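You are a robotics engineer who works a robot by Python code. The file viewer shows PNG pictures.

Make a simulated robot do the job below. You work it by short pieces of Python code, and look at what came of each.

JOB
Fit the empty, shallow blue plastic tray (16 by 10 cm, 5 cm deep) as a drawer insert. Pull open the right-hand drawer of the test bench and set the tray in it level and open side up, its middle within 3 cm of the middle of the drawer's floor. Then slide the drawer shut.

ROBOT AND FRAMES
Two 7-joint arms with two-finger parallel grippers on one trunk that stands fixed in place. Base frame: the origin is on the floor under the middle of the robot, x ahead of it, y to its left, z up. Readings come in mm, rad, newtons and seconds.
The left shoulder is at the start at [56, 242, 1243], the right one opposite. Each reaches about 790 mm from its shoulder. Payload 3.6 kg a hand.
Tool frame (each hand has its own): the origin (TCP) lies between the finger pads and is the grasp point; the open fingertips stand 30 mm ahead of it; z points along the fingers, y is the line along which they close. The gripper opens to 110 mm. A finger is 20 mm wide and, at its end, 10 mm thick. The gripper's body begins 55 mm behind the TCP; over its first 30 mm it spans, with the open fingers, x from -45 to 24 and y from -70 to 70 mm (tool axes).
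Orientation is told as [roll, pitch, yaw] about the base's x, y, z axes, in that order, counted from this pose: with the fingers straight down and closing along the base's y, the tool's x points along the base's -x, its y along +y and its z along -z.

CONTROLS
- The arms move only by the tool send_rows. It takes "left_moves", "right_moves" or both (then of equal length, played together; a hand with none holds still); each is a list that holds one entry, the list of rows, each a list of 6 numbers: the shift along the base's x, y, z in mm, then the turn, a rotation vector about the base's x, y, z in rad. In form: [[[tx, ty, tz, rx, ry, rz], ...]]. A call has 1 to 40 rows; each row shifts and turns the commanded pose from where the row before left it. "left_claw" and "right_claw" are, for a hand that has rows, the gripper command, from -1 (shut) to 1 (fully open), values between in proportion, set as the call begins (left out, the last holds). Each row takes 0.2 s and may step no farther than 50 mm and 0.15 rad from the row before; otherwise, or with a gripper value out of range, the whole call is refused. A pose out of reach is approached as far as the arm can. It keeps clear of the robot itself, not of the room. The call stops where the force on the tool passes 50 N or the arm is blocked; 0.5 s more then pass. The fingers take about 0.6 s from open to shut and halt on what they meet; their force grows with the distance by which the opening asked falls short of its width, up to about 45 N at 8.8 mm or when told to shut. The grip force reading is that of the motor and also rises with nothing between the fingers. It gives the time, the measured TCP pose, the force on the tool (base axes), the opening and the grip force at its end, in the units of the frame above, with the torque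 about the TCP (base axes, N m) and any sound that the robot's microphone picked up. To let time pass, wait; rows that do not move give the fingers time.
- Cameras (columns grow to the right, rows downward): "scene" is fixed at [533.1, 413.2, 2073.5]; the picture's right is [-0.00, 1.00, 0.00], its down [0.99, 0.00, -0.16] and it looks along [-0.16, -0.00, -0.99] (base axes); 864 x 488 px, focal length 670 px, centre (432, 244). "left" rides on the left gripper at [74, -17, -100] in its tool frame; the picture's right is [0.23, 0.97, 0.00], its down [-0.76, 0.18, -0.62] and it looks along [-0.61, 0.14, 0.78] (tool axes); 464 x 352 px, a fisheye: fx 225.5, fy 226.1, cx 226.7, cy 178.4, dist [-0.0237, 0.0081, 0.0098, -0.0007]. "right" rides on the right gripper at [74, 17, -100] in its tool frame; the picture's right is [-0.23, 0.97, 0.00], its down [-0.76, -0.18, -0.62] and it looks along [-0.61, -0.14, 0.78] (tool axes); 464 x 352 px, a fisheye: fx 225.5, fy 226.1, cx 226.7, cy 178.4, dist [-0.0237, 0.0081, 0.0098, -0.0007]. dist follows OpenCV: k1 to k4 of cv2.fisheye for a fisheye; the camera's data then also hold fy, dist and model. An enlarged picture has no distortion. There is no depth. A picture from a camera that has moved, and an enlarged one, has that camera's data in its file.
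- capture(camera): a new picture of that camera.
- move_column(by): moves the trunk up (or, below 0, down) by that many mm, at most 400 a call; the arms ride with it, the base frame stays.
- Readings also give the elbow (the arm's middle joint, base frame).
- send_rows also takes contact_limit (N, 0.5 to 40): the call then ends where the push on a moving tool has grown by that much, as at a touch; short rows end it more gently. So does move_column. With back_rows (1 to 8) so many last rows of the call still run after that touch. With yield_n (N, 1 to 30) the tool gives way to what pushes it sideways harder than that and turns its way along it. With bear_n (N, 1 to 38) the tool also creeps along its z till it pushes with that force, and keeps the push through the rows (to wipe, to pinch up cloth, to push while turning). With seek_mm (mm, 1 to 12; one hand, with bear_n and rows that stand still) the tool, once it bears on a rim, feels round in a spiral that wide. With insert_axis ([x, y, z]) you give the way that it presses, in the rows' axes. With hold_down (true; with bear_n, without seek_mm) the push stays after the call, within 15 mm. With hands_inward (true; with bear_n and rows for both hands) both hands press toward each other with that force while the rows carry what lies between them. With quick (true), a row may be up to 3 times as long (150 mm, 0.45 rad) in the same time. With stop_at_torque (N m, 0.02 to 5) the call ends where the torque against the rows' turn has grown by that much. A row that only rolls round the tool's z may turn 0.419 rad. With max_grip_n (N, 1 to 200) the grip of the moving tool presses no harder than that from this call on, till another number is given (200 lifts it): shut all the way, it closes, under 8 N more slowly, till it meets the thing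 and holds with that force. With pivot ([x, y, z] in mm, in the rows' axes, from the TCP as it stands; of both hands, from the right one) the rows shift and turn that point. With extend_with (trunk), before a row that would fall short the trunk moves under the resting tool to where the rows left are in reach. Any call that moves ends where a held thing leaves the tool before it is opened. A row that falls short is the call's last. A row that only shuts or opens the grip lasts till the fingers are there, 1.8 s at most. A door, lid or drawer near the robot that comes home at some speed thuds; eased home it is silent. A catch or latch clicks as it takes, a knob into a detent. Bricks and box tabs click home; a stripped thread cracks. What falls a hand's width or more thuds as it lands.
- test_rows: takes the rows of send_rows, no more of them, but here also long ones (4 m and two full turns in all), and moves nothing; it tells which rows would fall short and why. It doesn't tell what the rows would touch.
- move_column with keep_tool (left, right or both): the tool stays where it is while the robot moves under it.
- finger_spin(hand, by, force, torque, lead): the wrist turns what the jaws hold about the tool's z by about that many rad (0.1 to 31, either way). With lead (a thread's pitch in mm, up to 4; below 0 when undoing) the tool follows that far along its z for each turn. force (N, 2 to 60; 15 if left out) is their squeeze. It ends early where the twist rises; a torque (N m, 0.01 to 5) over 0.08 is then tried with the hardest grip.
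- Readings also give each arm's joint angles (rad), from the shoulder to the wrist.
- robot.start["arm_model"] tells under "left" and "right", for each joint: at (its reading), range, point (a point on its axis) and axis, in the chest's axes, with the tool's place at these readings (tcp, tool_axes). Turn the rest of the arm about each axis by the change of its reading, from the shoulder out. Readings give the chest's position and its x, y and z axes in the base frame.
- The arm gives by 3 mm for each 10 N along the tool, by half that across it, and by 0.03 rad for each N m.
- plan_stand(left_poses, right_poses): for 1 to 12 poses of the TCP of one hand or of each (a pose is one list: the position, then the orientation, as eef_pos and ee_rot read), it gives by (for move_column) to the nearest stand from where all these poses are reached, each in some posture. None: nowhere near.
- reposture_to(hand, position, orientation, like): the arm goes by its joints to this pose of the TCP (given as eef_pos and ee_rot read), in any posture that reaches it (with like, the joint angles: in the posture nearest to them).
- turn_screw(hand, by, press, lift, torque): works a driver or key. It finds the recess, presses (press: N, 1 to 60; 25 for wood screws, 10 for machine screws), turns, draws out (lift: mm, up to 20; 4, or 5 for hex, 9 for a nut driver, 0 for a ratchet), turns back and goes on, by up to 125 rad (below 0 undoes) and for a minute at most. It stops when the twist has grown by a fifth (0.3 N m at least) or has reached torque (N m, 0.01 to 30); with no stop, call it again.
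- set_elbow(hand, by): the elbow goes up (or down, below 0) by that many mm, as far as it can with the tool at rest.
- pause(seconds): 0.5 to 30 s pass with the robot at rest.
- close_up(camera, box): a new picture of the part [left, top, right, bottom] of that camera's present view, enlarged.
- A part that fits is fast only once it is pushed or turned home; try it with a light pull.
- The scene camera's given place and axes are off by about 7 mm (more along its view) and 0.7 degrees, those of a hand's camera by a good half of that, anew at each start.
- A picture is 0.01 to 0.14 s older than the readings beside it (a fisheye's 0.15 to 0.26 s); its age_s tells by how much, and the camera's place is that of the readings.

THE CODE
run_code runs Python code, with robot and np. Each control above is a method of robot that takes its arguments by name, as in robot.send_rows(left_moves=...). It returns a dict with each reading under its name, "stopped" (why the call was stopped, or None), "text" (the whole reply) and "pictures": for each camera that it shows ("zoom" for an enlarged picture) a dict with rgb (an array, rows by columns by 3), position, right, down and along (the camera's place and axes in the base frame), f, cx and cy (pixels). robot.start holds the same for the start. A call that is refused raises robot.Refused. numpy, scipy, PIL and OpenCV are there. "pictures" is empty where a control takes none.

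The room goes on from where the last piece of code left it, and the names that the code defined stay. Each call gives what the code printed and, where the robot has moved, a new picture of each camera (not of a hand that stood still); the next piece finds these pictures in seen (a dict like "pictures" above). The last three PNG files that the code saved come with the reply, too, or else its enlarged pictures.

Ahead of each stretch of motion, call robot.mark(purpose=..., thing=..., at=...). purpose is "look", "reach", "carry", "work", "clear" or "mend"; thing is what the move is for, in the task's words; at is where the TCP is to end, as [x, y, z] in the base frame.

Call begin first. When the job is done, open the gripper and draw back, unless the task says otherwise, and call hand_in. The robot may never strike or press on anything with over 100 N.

Request:
begin()

```text
The code runs in /workdir/runs/start0.
time: 0.0
left_eef_pos: [378.4, 390.7, 1204.6]
left_ee_rot: [-0.002, 0.0, -0.001]
left_wrist_force: [0.5, -1.3, 0.4]
left_moment: [0.02, -0.07, -0.01]
left_opening: 110.0
left_grip_force: 0.0
left_joint angles: [1.965, 1.314, -1.401, 1.944, 2.861, -2.571, 1.726]
left_elbow: [156.9, 538.6, 1276.9]
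right_eef_pos: [449.8, 30.2, 1204.7]
right_ee_rot: [0.0, 0.001, 0.0]
right_wrist_force: [0.8, -0.2, 0.2]
right_moment: [-0.01, 0.01, 0.03]
right_opening: 110.0
right_grip_force: 0.1
right_joint angles: [2.175, 0.073, -1.758, 1.375, -1.644, 1.868, -2.491]
right_elbow: [332.6, -233.7, 1390.3]
trunk travel left (down, up): [-359.0, 404.0]
chest position: [35.6, 0.1, 1245.4]
chest axes: [[0.9949, 0.0, -0.1005], [0.0, 1.0, -0.0002], [0.1005, 0.0002, 0.9949]]
at 0 s; pictures: scene, right, left
```

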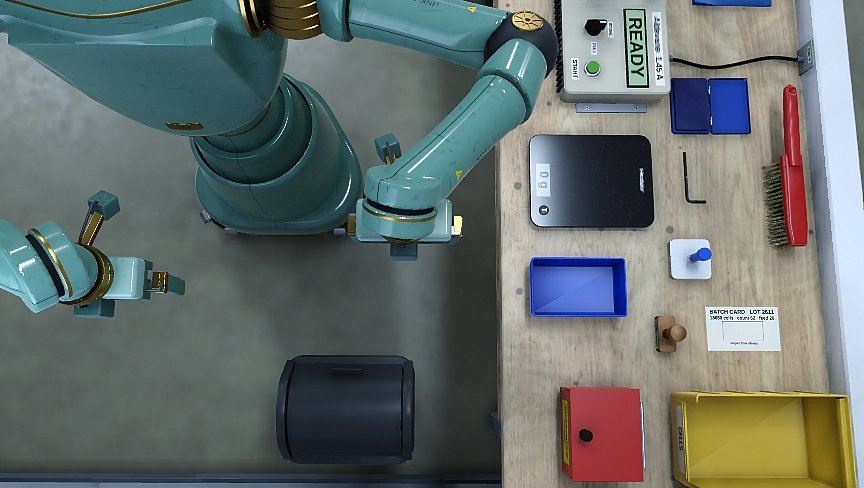

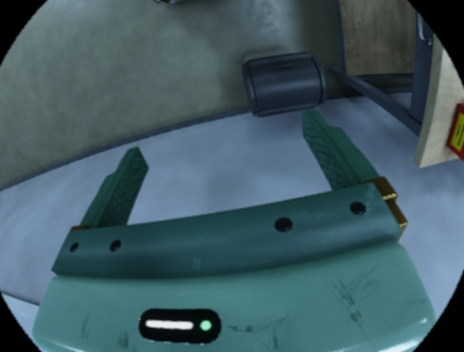

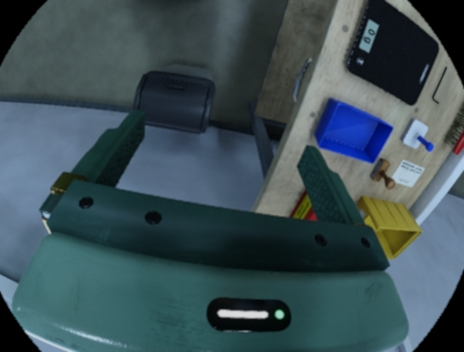

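```python
import json
from PIL import Image
s=robot.start
for k,v in s.items():
    if k not in('pictures',): print(k, v)
for c,p in s['pictures'].items():
    print(c,{k:(v if k!='rgb' else v.shape) for k,v in p.items()})
r=robot.close_up(camera='left',box=[232,0,400,140])
print(r['text']); 
p=r['pictures']['zoom']; print({k:(v if k!='rgb' else v.shape) for k,v in p.items()})
Image.fromarray(p['rgb']).save('a.png'); zl=p
r=robot.close_up(camera='right',box=[324,0,464,140])
p=r['pictures']['zoom']; print({k:(v if k!='rgb' else v.shape) for k,v in p.items()})
Image.fromarray(p['rgb']).save('b.png'); zr=p
r=robot.close_up(camera='scene',box=[450,200,700,460])
p=r['pictures']['zoom']; print({k:(v if k!='rgb' else v.shape) for k,v in p.items()})
Image.fromarray(p['rgb']).save('c.png'); zs=p
```

```text
stopped None
text time: 0.0
left_eef_pos: [378.4, 390.7, 1204.6]
left_ee_rot: [-0.002, 0.0, -0.001]
left_wrist_force: [0.5, -1.3, 0.4]
left_moment: [0.02, -0.07, -0.01]
left_opening: 110.0
left_grip_force: 0.0
left_joint angles: [1.965, 1.314, -1.401, 1.944, 2.861, -2.571, 1.726]
left_elbow: [156.9, 538.6, 1276.9]
right_eef_pos: [449.8, 30.2, 1204.7]
right_ee_rot: [0.0, 0.001, 0.0]
right_wrist_force: [0.8, -0.2, 0.2]
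right_moment: [-0.01, 0.01, 0.03]
right_opening: 110.0
right_grip_force: 0.1
right_joint angles: [2.175, 0.073, -1.758, 1.375, -1.644, 1.868, -2.491]
right_elbow: [332.6, -233.7, 1390.3]
trunk travel left (down, up): [-359.0, 404.0]
chest position: [35.6, 0.1, 1245.4]
chest axes: [[0.9949, 0.0, -0.1005], [0.0, 1.0, -0.0002], [0.1005, 0.0002, 0.9949]]
time 0.0
left_eef_pos [378.4, 390.7, 1204.6]
left_ee_rot [-0.002, 0.0, -0.001]
left_wrist_force [0.5, -1.3, 0.4]
left_moment [0.02, -0.07, -0.01]
left_opening 110.0
left_grip_force 0.0
left_joint angles [1.965, 1.314, -1.401, 1.944, 2.861, -2.571, 1.726]
left_elbow [156.9, 538.6, 1276.9]
right_eef_pos [449.8, 30.2, 1204.7]
right_ee_rot [0.0, 0.001, 0.0]
right_wrist_force [0.8, -0.2, 0.2]
right_moment [-0.01, 0.01, 0.03]
right_opening 110.0
right_grip_force 0.1
right_joint angles [2.175, 0.073, -1.758, 1.375, -1.644, 1.868, -2.491]
right_elbow [332.6, -233.7, 1390.3]
trunk travel left (down, up) [-359.0, 404.0]
chest position [35.6, 0.1, 1245.4]
chest axes [[0.9949, 0.0, -0.1005], [0.0, 1.0, -0.0002], [0.1005, 0.0002, 0.9949]]
arm_model {'left': {'at': [1.96559, 1.31511, -1.40185, 1.94499, 2.8599, -2.57017, 1.72648], 'range': [[-1.15192, 2.96706], [-0.40143, 2.56563], [-2.56563, 2.56563], [0.03491, 2.51327], [-2.86234, 2.86234], [-2.86234, 2.86234], [-3.00197, 3.00197]], 'point': [[19.4, 173.4, 0.3], [19.4, 241.4, 0.3], [41.2, 332.0, 9.4], [116.0, 536.0, 45.9], [193.1, 505.6, 95.7], [325.1, 390.9, 183.9], [330.6, 390.9, 129.2]], 'axis': [[0.0, -1.0, -0.0002], [-0.385, -0.0002, 0.9229], [-0.2334, -0.9675, -0.0976], [0.5297, -0.0423, -0.8472], [-0.6737, 0.5858, -0.4505], [-0.9016, 0.1334, 0.4115], [-0.1007, -0.0002, 0.9949]], 'slides': [False, False, False, False, False, False, False], 'tcp': [344.2, 391.0, -5.1], 'tool_axes':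 [[-0.9949, -0.0008, -0.1006], [-0.0008, 1.0, 0.0001], [0.1007, 0.0002, -0.9949]]}, 'right': {'at': [2.17433, 0.07295, -1.75685, 1.37462, -1.64497, 1.86698, -2.49006], 'range': [[-1.15192, 2.96706], [-0.40143, 2.56563], [-2.56563, 2.56563], [0.03491, 2.51327], [-2.86234, 2.86234], [-2.86234, 2.86234], [-3.00197, 3.00197]], 'point': [[19.4, -173.9, 0.2], [19.4, -242.0, 0.2], [96.2, -248.8, 53.2], [280.3, -236.2, 173.7], [332.4, -156.5, 190.6], [395.2, 28.9, 190.8], [400.8, 28.9, 136.1]], 'axis': [[0.0, -1.0, -0.0002], [0.568, 0.0002, -0.823], [0.8208, -0.073, 0.5665], [-0.5471, 0.1843, 0.8165], [0.3209, 0.9471, 0.0012], [-0.4721, 0.6887, -0.5503], [0.1006, 0.0002, -0.9949]], 'slides': [False, False, False, False, False, False, False], 'tcp': [414.4, 29.0, 1.8], 'tool_axes': [[-0.9949, 0.0001, -0.1006], [0.0, 1.0, 0.0002], [0.1006, 0.0002, -0.9949]]}}
scene {'position': array([ 533.1,  413.2, 2073.5]), 'right': array([-0.0048,  1.    ,  0.    ]), 'down': array([ 0.9876,  0.0047, -0.1567]), 'along': array([-1.567e-01, -8.000e-04, -9.877e-01]), 'f': 670.4, 'cx': 432.0, 'cy': 244.0, 'age_s': 0.112, 'rgb': (488, 864, 3)}
right {'position': array([ 375.7,   45.3, 1304.2]), 'right': array([0.228 , 0.9736, 0.001 ]), 'down': array([ 0.7612, -0.1789,  0.6232]), 'along': array([ 0.607 , -0.1413, -0.782 ]), 'f': 225.5, 'cx': 226.7, 'cy': 178.4, 'fy': 226.1, 'dist': array([-0.0237,  0.0081,  0.0098, -0.0007]), 'model': 'fisheye', 'age_s': 0.202, 'rgb': (352, 464, 3)}
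left {'position': array([ 306.1,  374.7, 1305.4]), 'right': array([-0.2297,  0.9733,  0.0015]), 'down': array([0.7609, 0.1786, 0.6239]), 'along': array([ 0.6069,  0.1445, -0.7815]), 'f': 225.5, 'cx': 226.7, 'cy': 178.4, 'fy': 226.1, 'dist': array([-0.0237,  0.0081,  0.0098, -0.0007]), 'model': 'fisheye', 'age_s': 0.254, 'rgb': (352, 464, 3)}
1.52 times; it has an f, cx and cy of its own
{'position': array([ 306.1,  374.7, 1305.4]), 'right': array([-0.2297,  0.9733,  0.0015]), 'down': array([0.7609, 0.1786, 0.6239]), 'along': array([ 0.6069,  0.1445, -0.7815]), 'f': 342.4, 'cx': -8.3, 'cy': 503.6, 'age_s': 0.254, 'rgb': (464, 464, 3)}
{'position': array([ 375.7,   45.3, 1304.2]), 'right': array([0.228 , 0.9736, 0.001 ]), 'down': array([ 0.7612, -0.1789,  0.6232]), 'along': array([ 0.607 , -0.1413, -0.782 ]), 'f': 236.7, 'cx': -43.8, 'cy': 507.5, 'age_s': 0.202, 'rgb': (464, 464, 3)}
{'position': array([ 533.1,  413.2, 2073.5]), 'right': array([-0.0048,  1.    ,  0.    ]), 'down': array([ 0.9876,  0.0047, -0.1567]), 'along': array([-1.567e-01, -8.000e-04, -9.877e-01]), 'f': 1258.3, 'cx': 163.6, 'cy': 82.6, 'age_s': 0.112, 'rgb': (488, 864, 3)}
at 0 s; pictures: a.png, b.png, c.png
```

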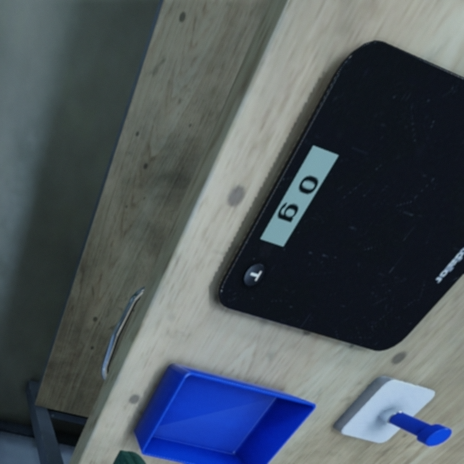

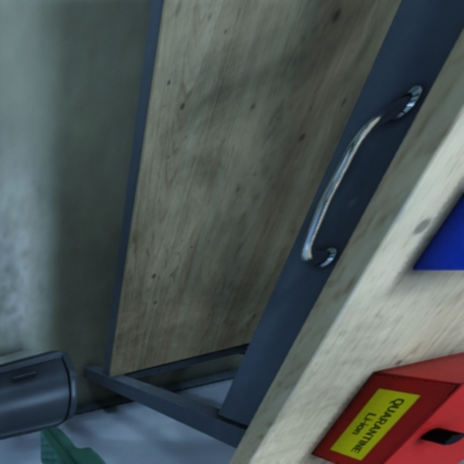

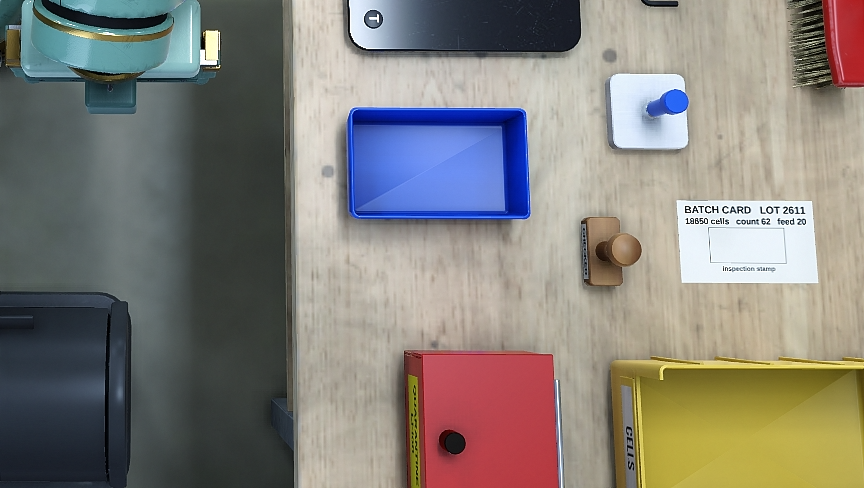

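```python
import cv2
def ray(p,u,v):
    if p.get('model')=='fisheye':
        K=np.array([[p['f'],0,p['cx']],[0,p['fy'],p['cy']],[0,0,1]])
        x,y=cv2.fisheye.undistortPoints(np.array([[[u,v]]],float),K,np.array(p['dist'],float))[0,0]
    else:
        x=(u-p['cx'])/p['f']; y=(v-p['cy'])/p.get('fy',p['f'])
    d=x*np.array(p['right'])+y*np.array(p['down'])+np.array(p['along'])
    return np.array(p['position'],float), d/np.linalg.norm(d)
def hit(p,u,v,val,ax=2):
    o,d=ray(p,u,v); return o+d*(val-o[ax])/d[ax]
def tri(*obs):
    A=np.zeros((3,3));b=np.zeros(3);R=[]
    for p,u,v in obs:
        o,d=ray(p,u,v);M=np.eye(3)-np.outer(d,d);A+=M;b+=M@o;R.append((o,M))
    X=np.linalg.solve(A,b)
    return X,[round(float(np.linalg.norm(M@(X-o))),1) for o,M in R]
def proj(p,X):
    d=np.array(X,float)-p['position']
    c=np.array([d@p['right'],d@p['down'],d@p['along']])
    if p.get('model')=='fisheye':
        r=np.hypot(c[0],c[1]);th=np.arctan2(r,c[2]);k=p['dist']
        td=th*(1+k[0]*th**2+k[1]*th**4+k[2]*th**6+k[3]*th**8)
        return np.array([p['cx']+p['f']*td*c[0]/r,p['cy']+p['fy']*td*c[1]/r])
    return np.array([p['cx']+p['f']*c[0]/c[2],p['cy']+p['f']*c[1]/c[2]])
def zoom(cam,box,name,up=1):
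    p=robot.close_up(camera=cam,box=box)['pictures']['zoom']
    p=dict(p)
    im=Image.fromarray(p['rgb'])
    if up!=1:
        im=im.resize((im.width*up,im.height*up),Image.LANCZOS)
        p['f']*=up;p['cx']=p['cx']*up;p['cy']=p['cy']*up;p['rgb']=np.array(im)
    im.save(name);return p
np.set_printoptions(precision=1,suppress=True)
zl2=zoom('left',[275,50,335,110],'a.png',2)
zr2=zoom('right',[395,0,455,60],'b.png',2)
zl3=zoom('left',[305,85,405,175],'c.png',2)
```

```text
at 0 s; pictures: a.png, b.png, c.png
```

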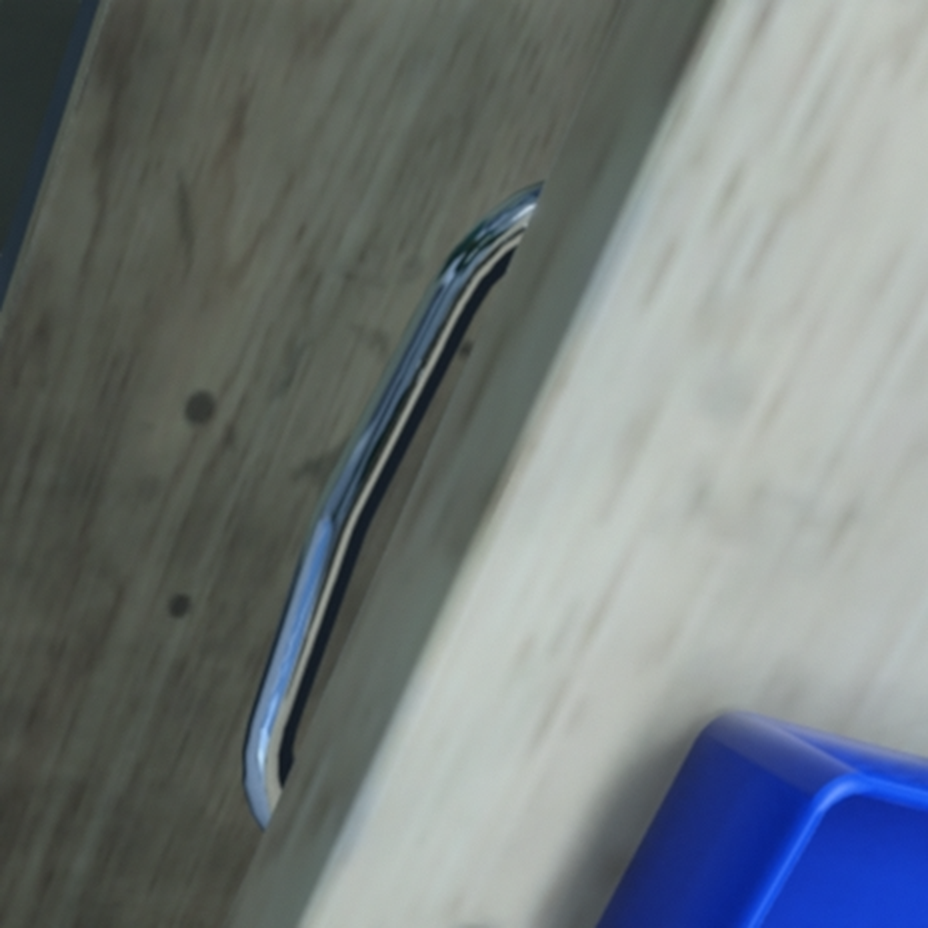

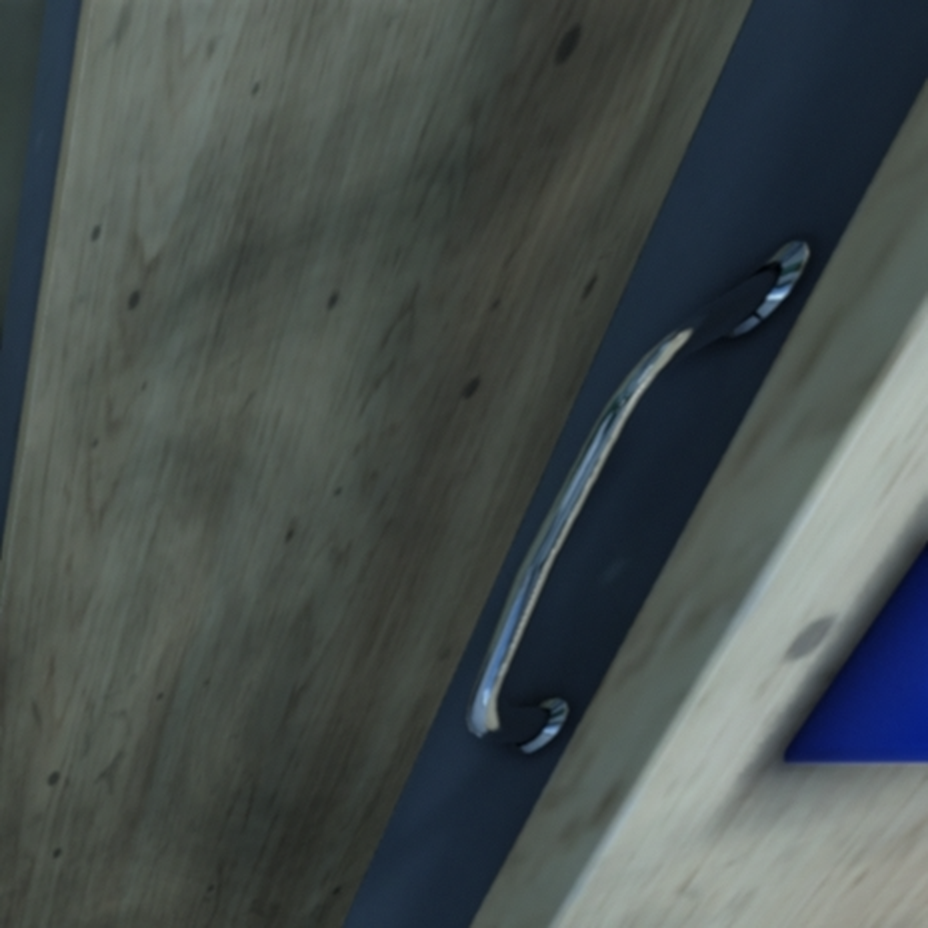

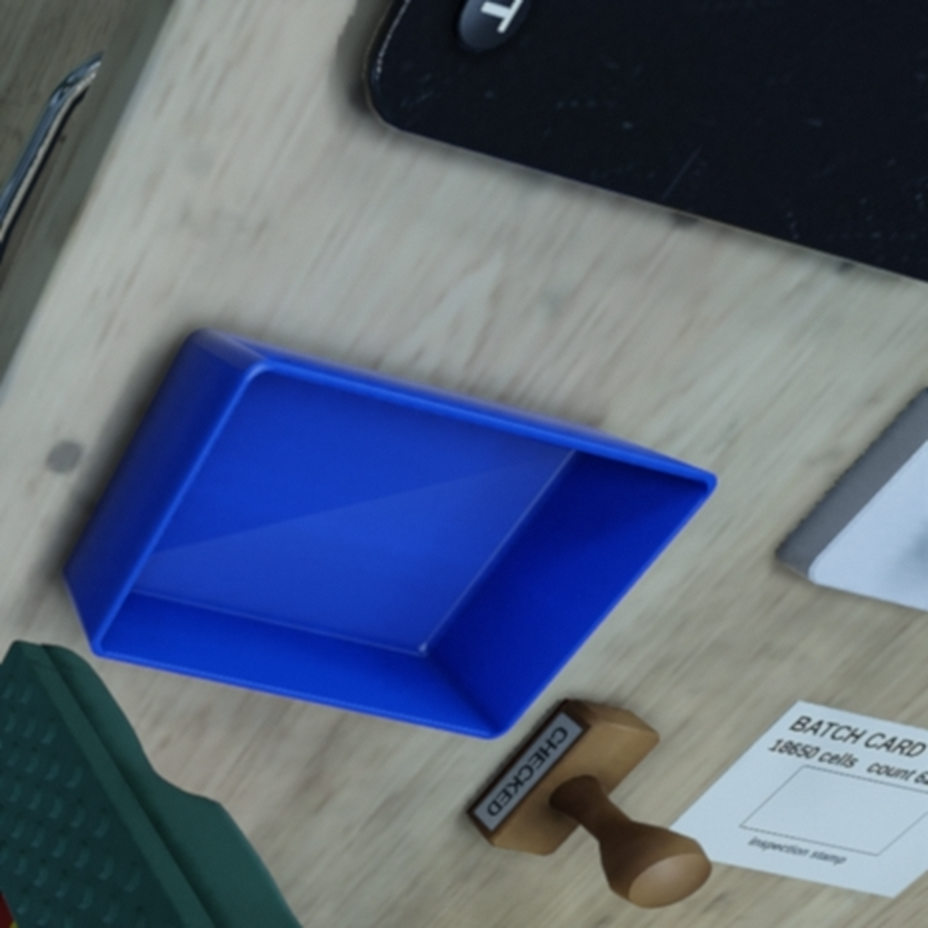

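```python
print('knot',tri((zs,327.5,171.5),(zl3,64,457)),tri((zs,327.5,171.5),(zr2,809,638)),tri((zl3,64,457),(zr2,809,638)))
for a,b in [((349,109),(253,362)),((526,109),(716,479)),((530,218),(498,738)),((351,218),(93,655))]:
    print('tray',tri((zs,*a),(zl3,*b)))
print('T',tri((zs,373,18),(zl3,495,13)))
print('card',tri((zs,677,200),(zl3,800,701)))
print('handle mid',tri((zl2,337,528),(zr2,535,577)))
print('handle far',tri((zl2,266,775),(zr2,484,722)))
print('handle near',tri((zl2,470,278),(zr2,625,398)))
for z in (860,870,880,890,900,910,920,930,940,950,960):
    c=[hit(zs,*a,z) for a in[(347,108),(527,108),(531,219),(350,219)]]
    print(z,np.linalg.norm(c[0]-c[1]),np.linalg.norm(c[1]-c[2]),np.mean(c,0))
zs2=zoom('scene',[510,240,650,330],'a.png')
```

```text
knot (array([425.3, 570.2, 909.1]), [8.0, 8.0]) (array([422.9, 566.6, 903.4]), [7.7, 7.7]) (array([419.9, 581.7, 895.6]), [3.9, 3.9])
tray (array([373.9, 581.7, 962.8]), [7.2, 7.2])
tray (array([373.1, 739.4, 956.9]), [5.7, 5.7])
tray (array([469.2, 741.6, 954.3]), [7.4, 7.4])
tray (array([469.9, 585.1, 957.9]), [9.3, 9.3])
T (array([287.9, 605.6, 943.6]), [5.1, 5.1])
card (array([449.2, 890.5, 908.9]), [7.4, 7.4])
handle mid (array([375. , 566.3, 792.7]), [3.4, 3.4])
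handle far (array([425.1, 573.8, 793. ]), [1.4, 1.4])
handle near (array([326.7, 571. , 791.6]), [5.9, 5.9])
860 175.19407679612505 107.53813202758002 [418.1 678.5 860. ]
870 173.75036788144757 106.65195046987434 [419.  676.4 870. ]
880 172.30665896676987 105.76576891216872 [420.  674.2 880. ]
890 170.8629500520924 104.87958735446306 [420.9 672.  890. ]
900 169.4192411374147 103.99340579675739 [421.9 669.8 900. ]
910 167.9755322227372 103.10722423905177 [422.8 667.6 910. ]
920 166.53182330805973 102.2210426813461 [423.8 665.4 920. ]
930 165.08811439338191 101.3348611236405 [424.7 663.2 930. ]
940 163.64440547870433 100.44867956593488 [425.7 661.  940. ]
950 162.20069656402686 99.5624980082292 [426.6 658.9 950. ]
960 160.75698764934938 98.67631645052359 [427.6 656.7 960. ]
at 0 s; pictures: a.png
```

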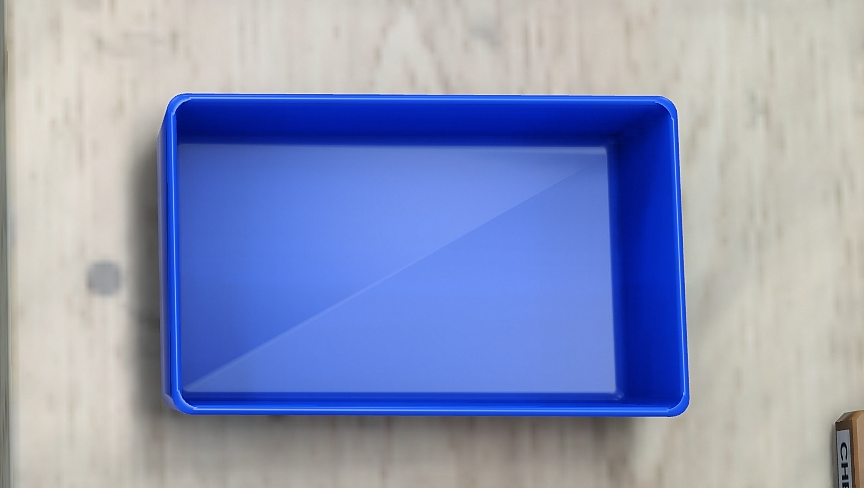

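```python
from scipy.spatial.transform import Rotation as Rot
print('top edge L',hit(zl2,715,0,900),hit(zl2,300,925,900))
print('top edge R',hit(zr2,925,300,900),hit(zr2,553,925,900))
print('top edge S',hit(zs,293,10,900),hit(zs,297,480,900))
print('under edge R',hit(zr2,925,82,548,1),hit(zr2,472,925,548,1))
print('under edge L',hit(zl2,543,182,548,1),hit(zl2,265,830,548,1))
for y in (590,600,610):
    print(y,'bases',hit(zr2,775,290,y,1),hit(zr2,545,725,y,1),'lower edge',hit(zr2,750,0,y,1),hit(zr2,346,925,y,1),'corner',hit(zr,219,413,y,1))
def rows_to(d,rv,n):
    return [[*(np.array(d,float)/n),*(np.array(rv,float)/n)] for _ in range(n)]
for roll in (np.pi/2,1.40):
    rows=rows_to([-3,70,-405],[roll,0,0],14)+rows_to([0,105,0],[0,0,0],4)+rows_to([0,-350,0],[0,0,0],10)
    print(robot.test_rows(left_moves=[rows])['text'])
print(robot.plan_stand(left_poses=[[375,566,795,1.57,0,0],[375,216,795,1.57,0,0],[375,150,795,1.57,0,0],[420,580,950,0,0,0],[375,380,790,0,0,0]])['text'])
```

```text
top edge L [288.  548.1 900. ] [423.9 549.5 900. ]
top edge R [332.8 539.8 900. ] [501.8 540.7 900. ]
top edge S [276.3 535.2 900. ] [708.1 533.9 900. ]
under edge R [278.9 548.  859.3] [504.5 548.  859.8]
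under edge L [313.8 548.  868.4] [417.4 548.  870.9]
590 bases [306.6 590.  808.9] [430.9 590.  807.1] lower edge [218.7 590.  747.6] [517.  590.  750.9] corner [675.4 590.  749.5]
600 bases [305.3 600.  799.9] [432. 600. 798.] lower edge [215.8 600.  737.4] [519.6 600.  740.7] corner [680.9 600.  739.3]
610 bases [304.  610.  790.8] [433.  610.  788.9] lower edge [213.  610.  727.1] [522.2 610.  730.6] corner [686.4 610.  729.1]
left hand would fall short: row 28 (row 28: joint 3, 6 at its end (1 is at the shoulder); short by 37.0 mm and 0.0 rad; the last pose is in reach with the trunk moved by -300.0 mm; with extend_with the robot looks for a place from which the rows are in reach)
every row is in reach
by: None
at 0 s; pictures: scene
```

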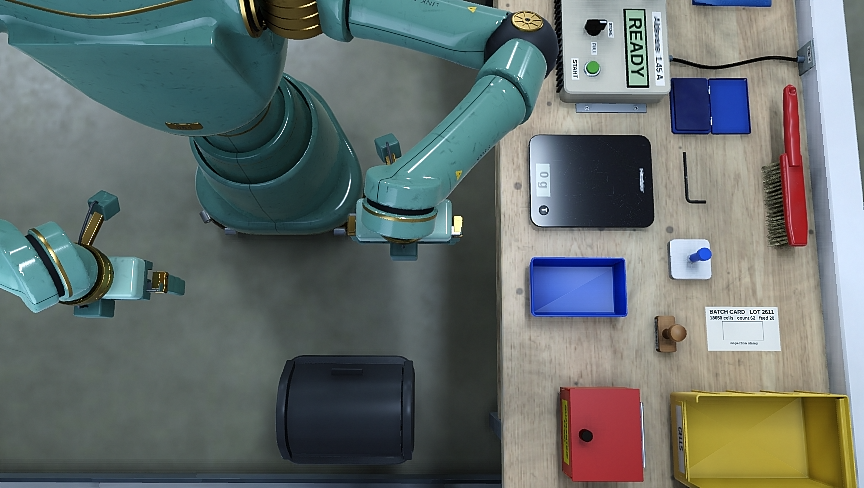

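```python
def Rm(rpy): return Rot.from_euler('xyz',rpy)
def path_rows(p0,r0,way,step=40,astep=0.12):
    rows=[];p=np.array(p0,float);R=Rm(r0)
    for q,r in way:
        q=np.array(q,float);Q=Rm(r);rv=(Q*R.inv()).as_rotvec()
        n=max(1,int(np.ceil(max(np.linalg.norm(q-p)/step,np.linalg.norm(rv)/astep))))
        rows+=rows_to(q-p,rv,n);p=q;R=Q
    return [[float(x) for x in r] for r in rows]
p0=s['left_eef_pos'];r0=s['left_ee_rot']
for roll in (1.45,1.40,1.33):
  for yaw in (0,-0.2,-0.4):
    o=[roll,0,yaw]
    rows=path_rows(p0,r0,[([372,460,812],o),([372,558,797],o)],60,0.15)
    n=len(rows)
    rows+=rows_to([0,-450,0],[0,0,0],18)
    print(roll,yaw,n,robot.test_rows(left_moves=[rows])['text'][:260])
```

```text
1.45 0 12 left hand would fall short: row 29, 30 (row 29: the arm would meet the robot's body; short by 14.0 mm and 0.0 rad; the last pose is in reach with the trunk moved by -300.0 mm; with extend_with the robot looks for a place from which the rows are in reach)
1.45 -0.2 12 left hand would fall short: row 30 (row 30: the arm would meet the robot's body; short by 15.0 mm and 0.0 rad; no clear posture reaches the last pose from here; it does with the tool turned by [-0.262, 0.052, 0.0] rad about the base axes; with extend_with the 
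1.45 -0.4 12 left hand would fall short: row 29, 30 (row 29: the arm would meet the robot's body; short by 8.0 mm and 0.0 rad; another posture of the arm reaches the last pose; with extend_with the robot looks for a place from which the rows are in reach)
1.4 0 12 left hand would fall short: row 30 (row 30: joint 2, 6 at its end (1 is at the shoulder); short by 26.0 mm and 0.0 rad; the last pose is in reach with the trunk moved by -300.0 mm; with extend_with the robot looks for a place from which the rows are in reach)
1.4 -0.2 12 every row is in reach
1.4 -0.4 12 left hand would fall short: row 30 (row 30: the arm would meet the robot's body; short by 26.0 mm and 0.0 rad; another posture of the arm reaches the last pose; with extend_with the robot looks for a place from which the rows are in reach)
1.33 0 11 left hand would fall short: row 29 (row 29: the arm would meet the robot's body; short by 7.0 mm and 0.0 rad; the last pose is in reach with the trunk moved by -50.0 mm; with extend_with the robot looks for a place from which the rows are in reach)
1.33 -0.2 11 every row is in reach
1.33 -0.4 12 left hand would fall short: row 30 (row 30: the arm would meet the robot's body; short by 16.0 mm and 0.0 rad; another posture of the arm reaches the last pose; with extend_with the robot looks for a place from which the rows are in reach)
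at 0 s; pictures: scene
```

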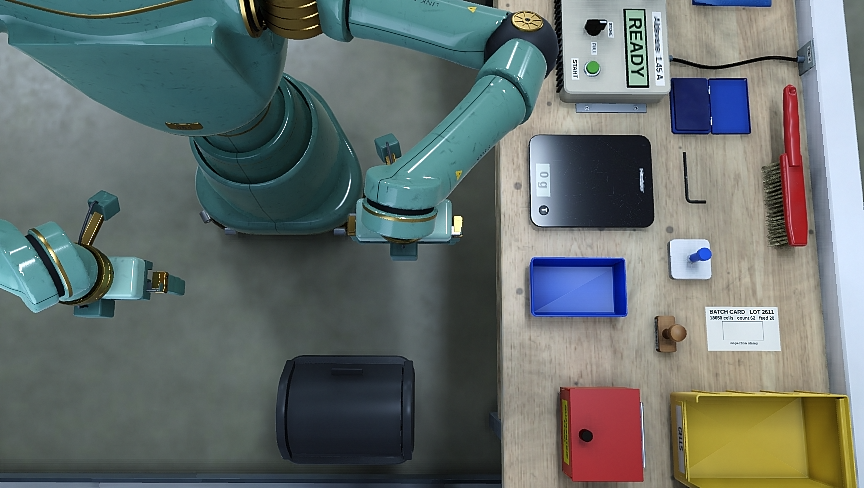

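```python
from scipy.spatial.transform import Slerp
from scipy.interpolate import PchipInterpolator
def smooth_rows(p0,r0,way,step=40,astep=0.12,ramp=2):
    P=[np.array(p0,float)]+[np.array(q,float) for q,_ in way]
    Rs=[Rm(r0)]+[Rm(r) for _,r in way]
    L=[0]
    for i in range(1,len(P)):
        L.append(L[-1]+max(np.linalg.norm(P[i]-P[i-1])/step,(Rs[i]*Rs[i-1].inv()).magnitude()/astep,1e-3))
    f=PchipInterpolator(L,np.array(P)); sl=Slerp(L,Rot.concatenate(Rs))
    n=int(np.ceil(L[-1]))+ramp
    while True:
        w=np.array([min(1,(i+1)/(ramp+1),(n-i)/(ramp+1)) for i in range(n)])
        t=np.clip(np.r_[0,np.cumsum(w)]/w.sum()*L[-1],0,L[-1])
        X=f(t);Q=sl(t)
        rows=[[*map(float,X[i+1]-X[i]),*map(float,(Q[i+1]*Q[i].inv()).as_rotvec())] for i in range(n)]
        a=np.array(rows)
        if np.linalg.norm(a[:,:3],axis=1).max()<49 and np.linalg.norm(a[:,3:],axis=1).max()<0.147: return rows
        n+=1
def show(r):
    print('stopped',r['stopped'])
    print('\n'.join(l for l in r['text'].split('\n') if not l.startswith('right_')))
O=[1.40,0,0]
rows=smooth_rows(p0,r0,[([371,470,811],O)])
t=robot.test_rows(left_moves=[rows])['text'];print(len(rows),t)
if t.startswith('every'):
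    robot.mark(purpose='reach',thing="right-hand drawer's handle",at=[371,470,811])
    r=robot.send_rows(left_moves=[rows],left_claw=-0.15);show(r)
```

```text
14 every row is in reach
stopped None
time: 3.9
left_eef_pos: [370.7, 471.2, 812.2]
left_ee_rot: [1.403, -0.002, -0.001]
left_wrist_force: [0.9, 0.4, -0.5]
left_moment: [-0.01, -0.03, 0.03]
left_opening: 46.7
left_grip_force: 0.0
left_joint angles: [1.059, 0.653, -2.08, 1.316, 1.569, -2.564, 2.262]
left_elbow: [262.9, 411.2, 1081.1]
left joints allow a turn about the tool's z of: [5.236, -0.698]
trunk travel left (down, up): [-359.0, 404.0]
chest position: [35.6, 0.8, 1245.3]
chest axes: [[0.995, 0.0, -0.1], [0.0, 1.0, -0.0002], [0.1, 0.0002, 0.995]]
at 4 s; pictures: scene, left
```

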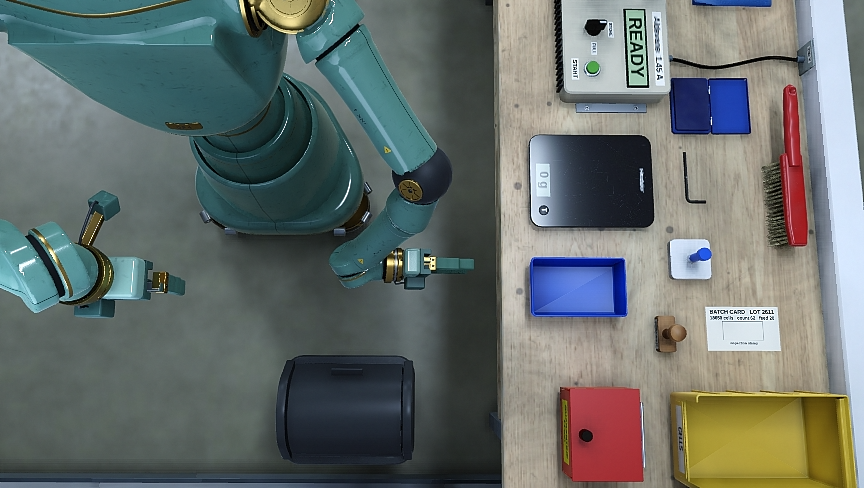

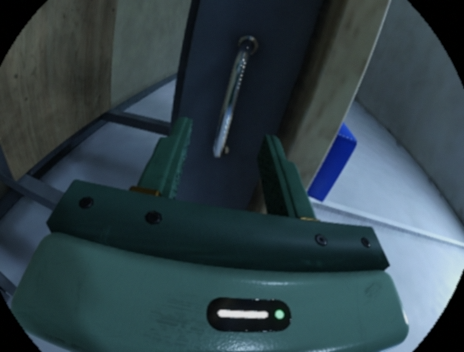

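```python
zl4=zoom('left',[165,20,315,170],'a.png',2)
L1=seen['left'];S1=seen['scene']
print(zl4['position'])
zs3=zoom('scene',[390,220,540,310],'b.png')
```

```text
[298.6 369.4 812.1]
at 4 s; pictures: a.png, b.png
```

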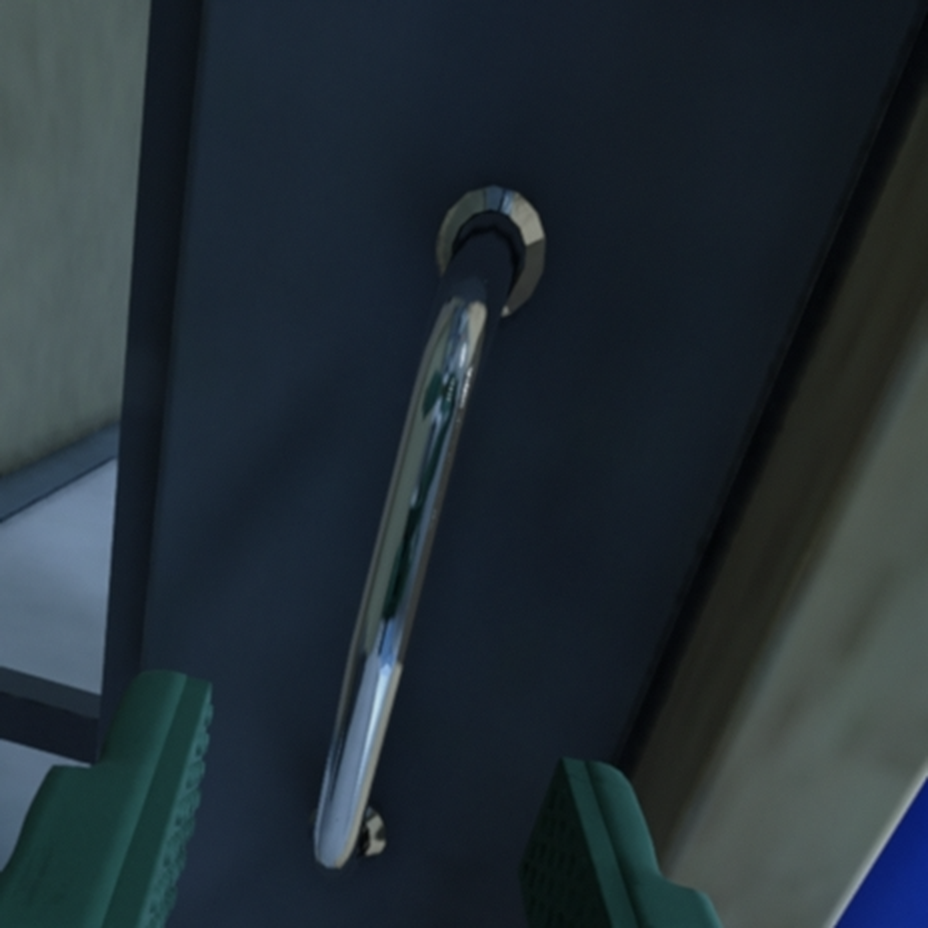

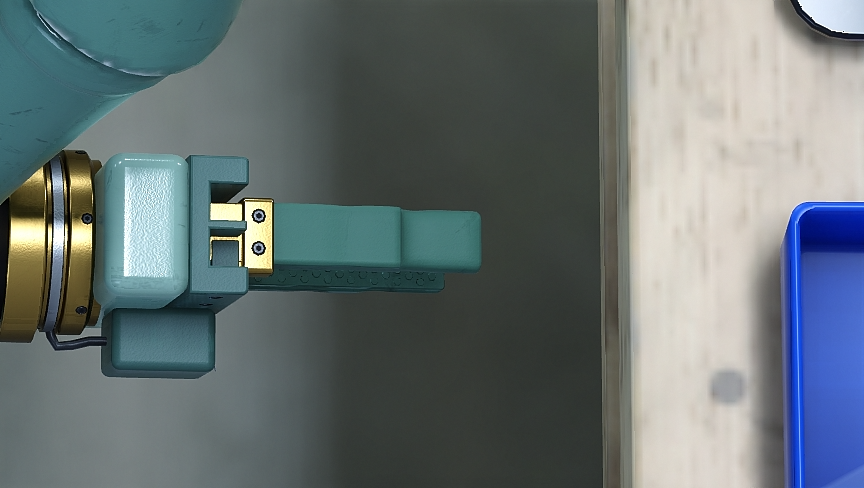

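```python
print('mid',tri((zl2,337,528),(zl4,375,660)),tri((zr2,535,577),(zl4,375,660)))
print('far',tri((zl2,266,775),(zl4,335,845)),tri((zr2,484,722),(zl4,335,845)))
print('base1',tri((zr2,775,290),(zl4,491,252)))
print('base2',tri((zr2,545,725),(zl4,348,830)))
print('front low',hit(zl4,203,5,600,1),hit(zl4,143,650,600,1),'front top',hit(zl4,915,10,600,1),hit(zl4,615,760,600,1))
print('top edge',hit(zl4,925,778,546,1),hit(zl4,838,925,546,1),'under',hit(zl4,925,320,546,1),hit(zl4,665,870,546,1))
# scene cam check against the upper finger's tip
R=Rm(r['left_ee_rot']).as_matrix()@np.diag([-1,1,-1]);P=np.array(r['left_eef_pos'])
tip=P+R@np.array([0,23.35+10,30]);print('tip',tip,hit(zs3,480,240,tip[2]))
```

```text
mid (array([377.3, 565.5, 797.8]), [0.3, 0.3]) (array([372.8, 557.7, 798.9]), [1.1, 1.1])
far (array([424.6, 572.5, 798.5]), [0.6, 0.6]) (array([422.6, 568.6, 798.3]), [1.0, 1.0])
base1 (array([308.3, 600.2, 798.8]), [3.1, 3.1])
base2 (array([432.6, 597.1, 799.6]), [1.2, 1.2])
front low [289.9 600.  741.1] [404.5 600.  742.1] front top [265.8 600.  852.8] [397.5 600.  854.8]
top edge [361.7 546.  895.1] [393.3 546.  896. ] under [301.6 546.  860.6] [392.4 546.  861.5]
tip [370.7 506.3 840.1] [375.1 490.  840.1]
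at 4 s; pictures: none, as the robot has not moved
```

```python
robot.mark(purpose='reach',thing="right-hand drawer's handle",at=[371,555,800])
rows=smooth_rows([371,470,811],O,[([371,555,799.5],O)],step=25)
r=robot.send_rows(left_moves=[rows]);show(r)
if r['stopped'] is None and np.linalg.norm(r['left_wrist_force'])<5:
    r=robot.send_rows(left_moves=[[[0]*6]],left_claw=-1);show(r)
```

```text
stopped None
time: 5.5
left_eef_pos: [373.5, 556.3, 800.8]
left_ee_rot: [1.403, -0.001, -0.001]
left_wrist_force: [0.5, -0.9, -0.2]
left_moment: [-0.02, 0.0, 0.03]
left_opening: 46.7
left_grip_force: 0.0
left_joint angles: [1.03, 0.738, -2.094, 1.155, 1.222, -2.159, 1.915]
left_elbow: [244.0, 436.3, 1085.5]
left joints allow a turn about the tool's z of: [4.887, -1.222]
trunk travel left (down, up): [-359.0, 404.0]
chest position: [35.6, 0.8, 1245.3]
chest axes: [[0.995, 0.0, -0.1], [0.0, 1.0, -0.0002], [0.1, 0.0002, 0.995]]
stopped None
time: 6.5
left_eef_pos: [373.3, 556.1, 800.3]
left_ee_rot: [1.401, 0.006, -0.002]
left_wrist_force: [-1.3, -1.3, 0.7]
left_mean force: [-1.25, -0.73, 0.04]
left_moment: [-0.02, 0.19, 0.07]
left_opening: 11.2
left_grip_force: 44.9
left_joint angles: [1.03, 0.74, -2.094, 1.161, 1.222, -2.161, 1.911]
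left_elbow: [244.5, 434.8, 1082.8]
left joints allow a turn about the tool's z of: [4.887, -1.222]
trunk travel left (down, up): [-359.0, 404.0]
chest position: [35.6, 1.0, 1245.3]
chest axes: [[0.995, 0.0001, -0.1], [-0.0001, 1.0, -0.0003], [0.1, 0.0003, 0.995]]
at 7 s; pictures: scene, left
```

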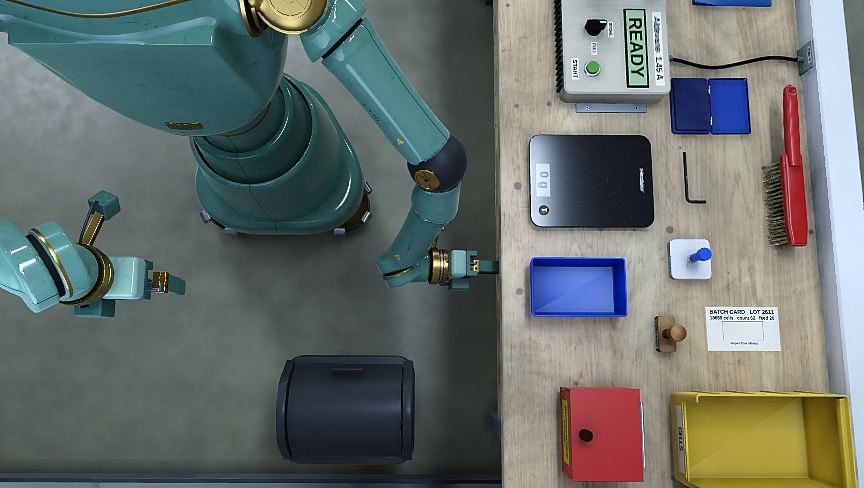

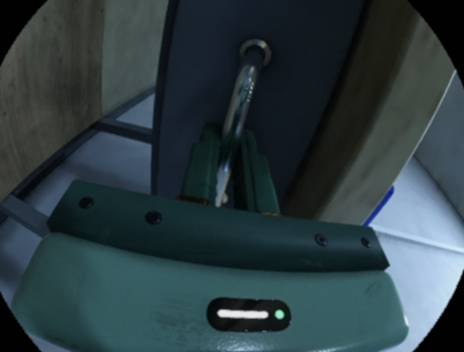

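```python
robot.mark(purpose='work',thing="right-hand drawer",at=[372,326,800])
st=[3,6,10,14]+[18]*10+[11,6]
print(sum(st))
rows=[[0,-float(d),0,0,0,0] for d in st]
r=robot.send_rows(left_moves=[rows],yield_n=8);show(r)
R2=robot.capture(camera='right')['pictures']['right']
Image.fromarray(R2['rgb']).resize((928,704),Image.LANCZOS).save('a.png')
```

```text
230
stopped None
time: 10.1
left_eef_pos: [372.0, 326.3, 800.0]
left_ee_rot: [1.413, 0.009, 0.006]
left_wrist_force: [-1.9, 3.3, 0.1]
left_moment: [0.24, 0.24, 0.1]
left_opening: 11.2
left_grip_force: 45.1
left_joint angles: [1.122, 0.239, -2.29, 1.182, 2.178, -2.791, 2.642]
left_elbow: [307.9, 293.9, 1066.6]
left joints allow a turn about the tool's z of: [5.585, -0.524]
trunk travel left (down, up): [-359.0, 404.0]
chest position: [35.8, 1.1, 1245.3]
chest axes: [[0.995, 0.0, -0.1002], [-0.0001, 1.0, -0.0005], [0.1002, 0.0005, 0.995]]
at 10 s; pictures: scene, left, a.png
```

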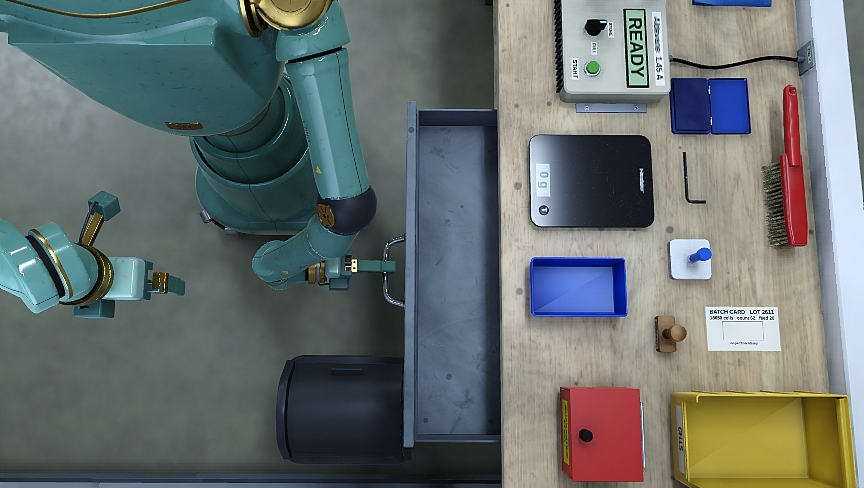

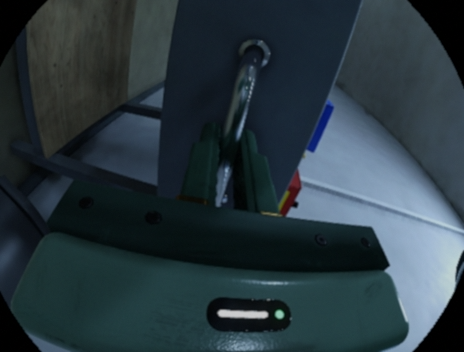

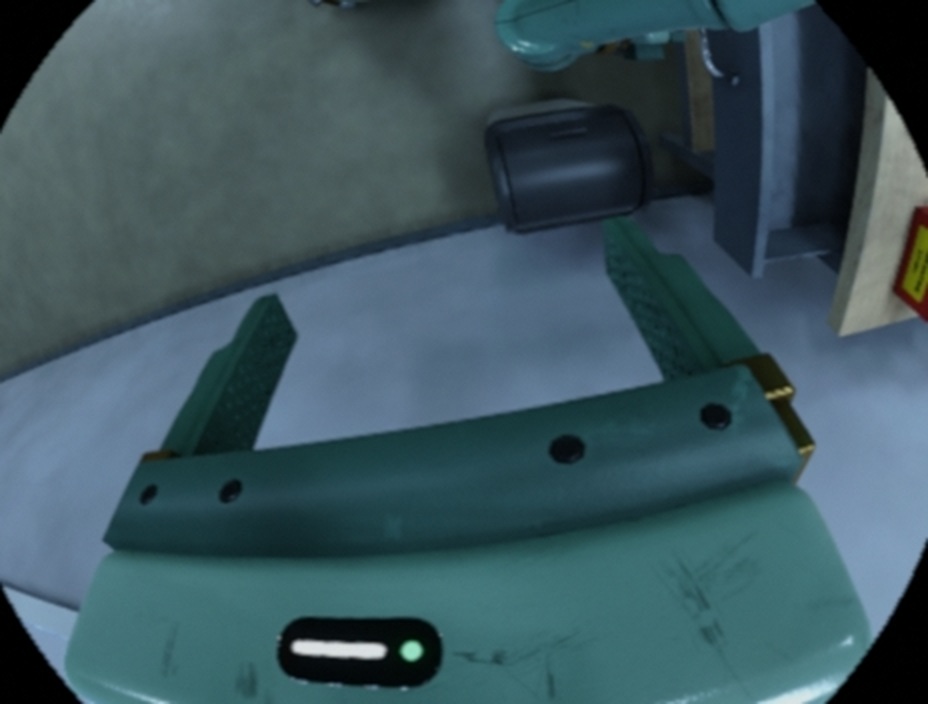

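```python
print(robot.test_rows(left_moves=[[[0,-10.,0,0,0,0]]*20])['text'])
zr3=zoom('right',[350,10,464,150],'a.png',2)
im=(255*(zr3['rgb']/255.)**0.6).astype(np.uint8);Image.fromarray(im).save('a.png')
print(hit(S1,820,240,900))
```

```text
left hand would fall short: row 20 (row 20: the arm would meet the robot's body; short by 7.0 mm and 0.0 rad; the last pose is in reach with the trunk moved by -300.0 mm; with extend_with the robot looks for a place from which the rows are in reach)
[ 336.4 1100.5  900. ]
at 10 s; pictures: scene, a.png
```

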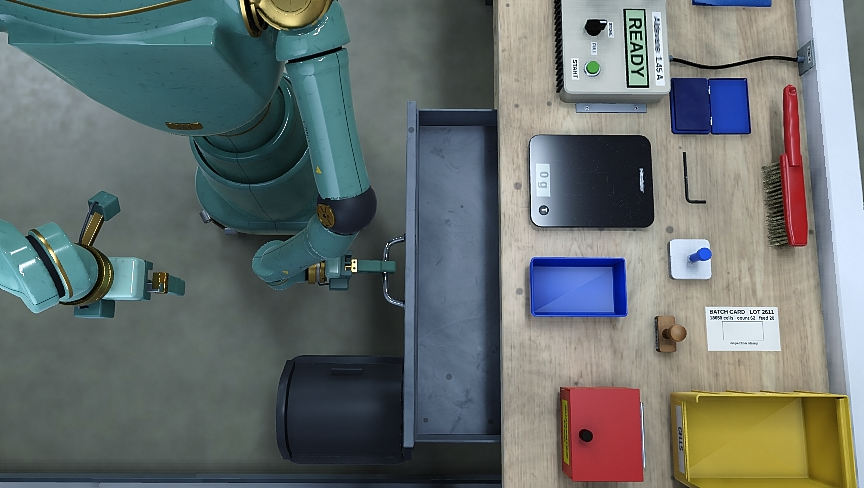

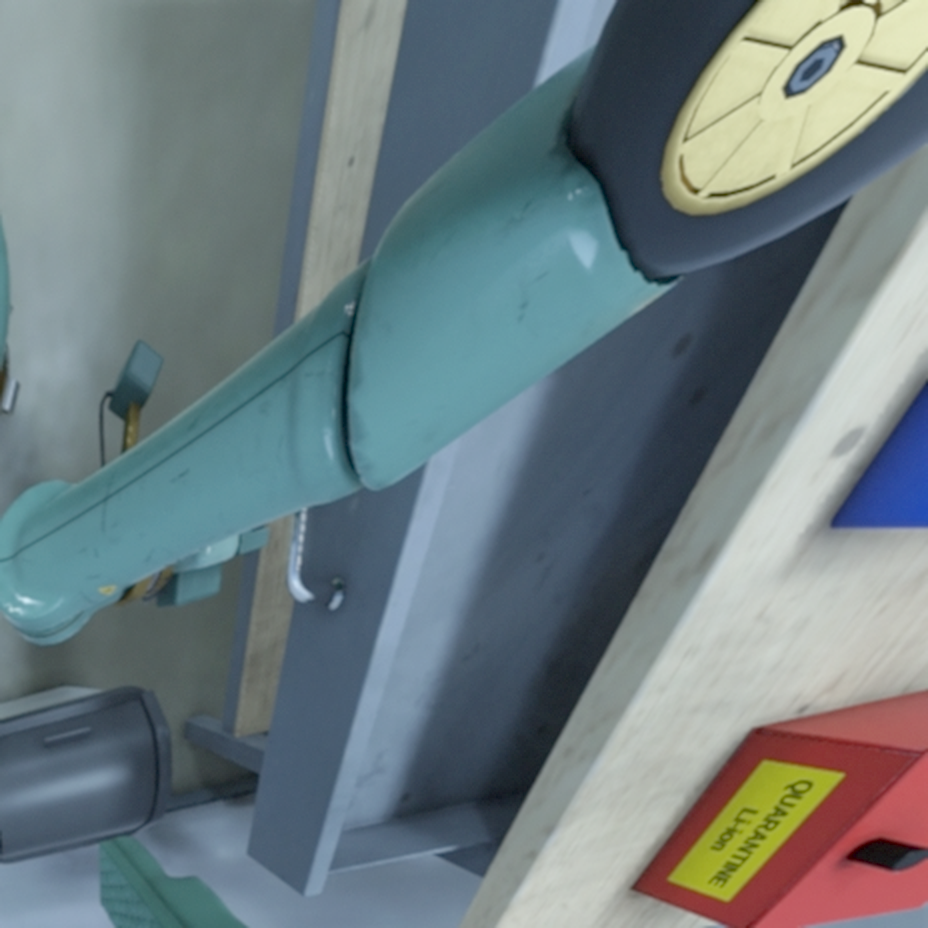

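```python
robot.mark(purpose='work',thing="right-hand drawer",at=[372,191,800])
r=robot.send_rows(left_moves=[[[0,-5.,0,0,0,0]]*27],contact_limit=12);show(r)
zr4=zoom('right',[350,10,464,150],'a.png',2)
im=(255*(zr4['rgb']/255.)**0.6).astype(np.uint8);Image.fromarray(im).save('a.png')
```

```text
stopped None
time: 15.9
left_eef_pos: [371.8, 191.6, 799.6]
left_ee_rot: [1.406, 0.011, 0.005]
left_wrist_force: [-3.7, 4.3, -2.3]
left_moment: [-0.11, 0.19, -0.09]
left_opening: 11.2
left_grip_force: 45.6
left_joint angles: [1.124, -0.209, -2.532, 0.853, 2.475, -2.667, 2.519]
left_elbow: [302.3, 162.9, 1068.3]
left joints allow a turn about the tool's z of: [5.585, -0.349]
trunk travel left (down, up): [-359.0, 404.0]
chest position: [36.8, 1.2, 1244.8]
chest axes: [[0.9949, 0.0, -0.1006], [0.0, 1.0, -0.0003], [0.1006, 0.0003, 0.9949]]
at 16 s; pictures: scene, left, a.png
```

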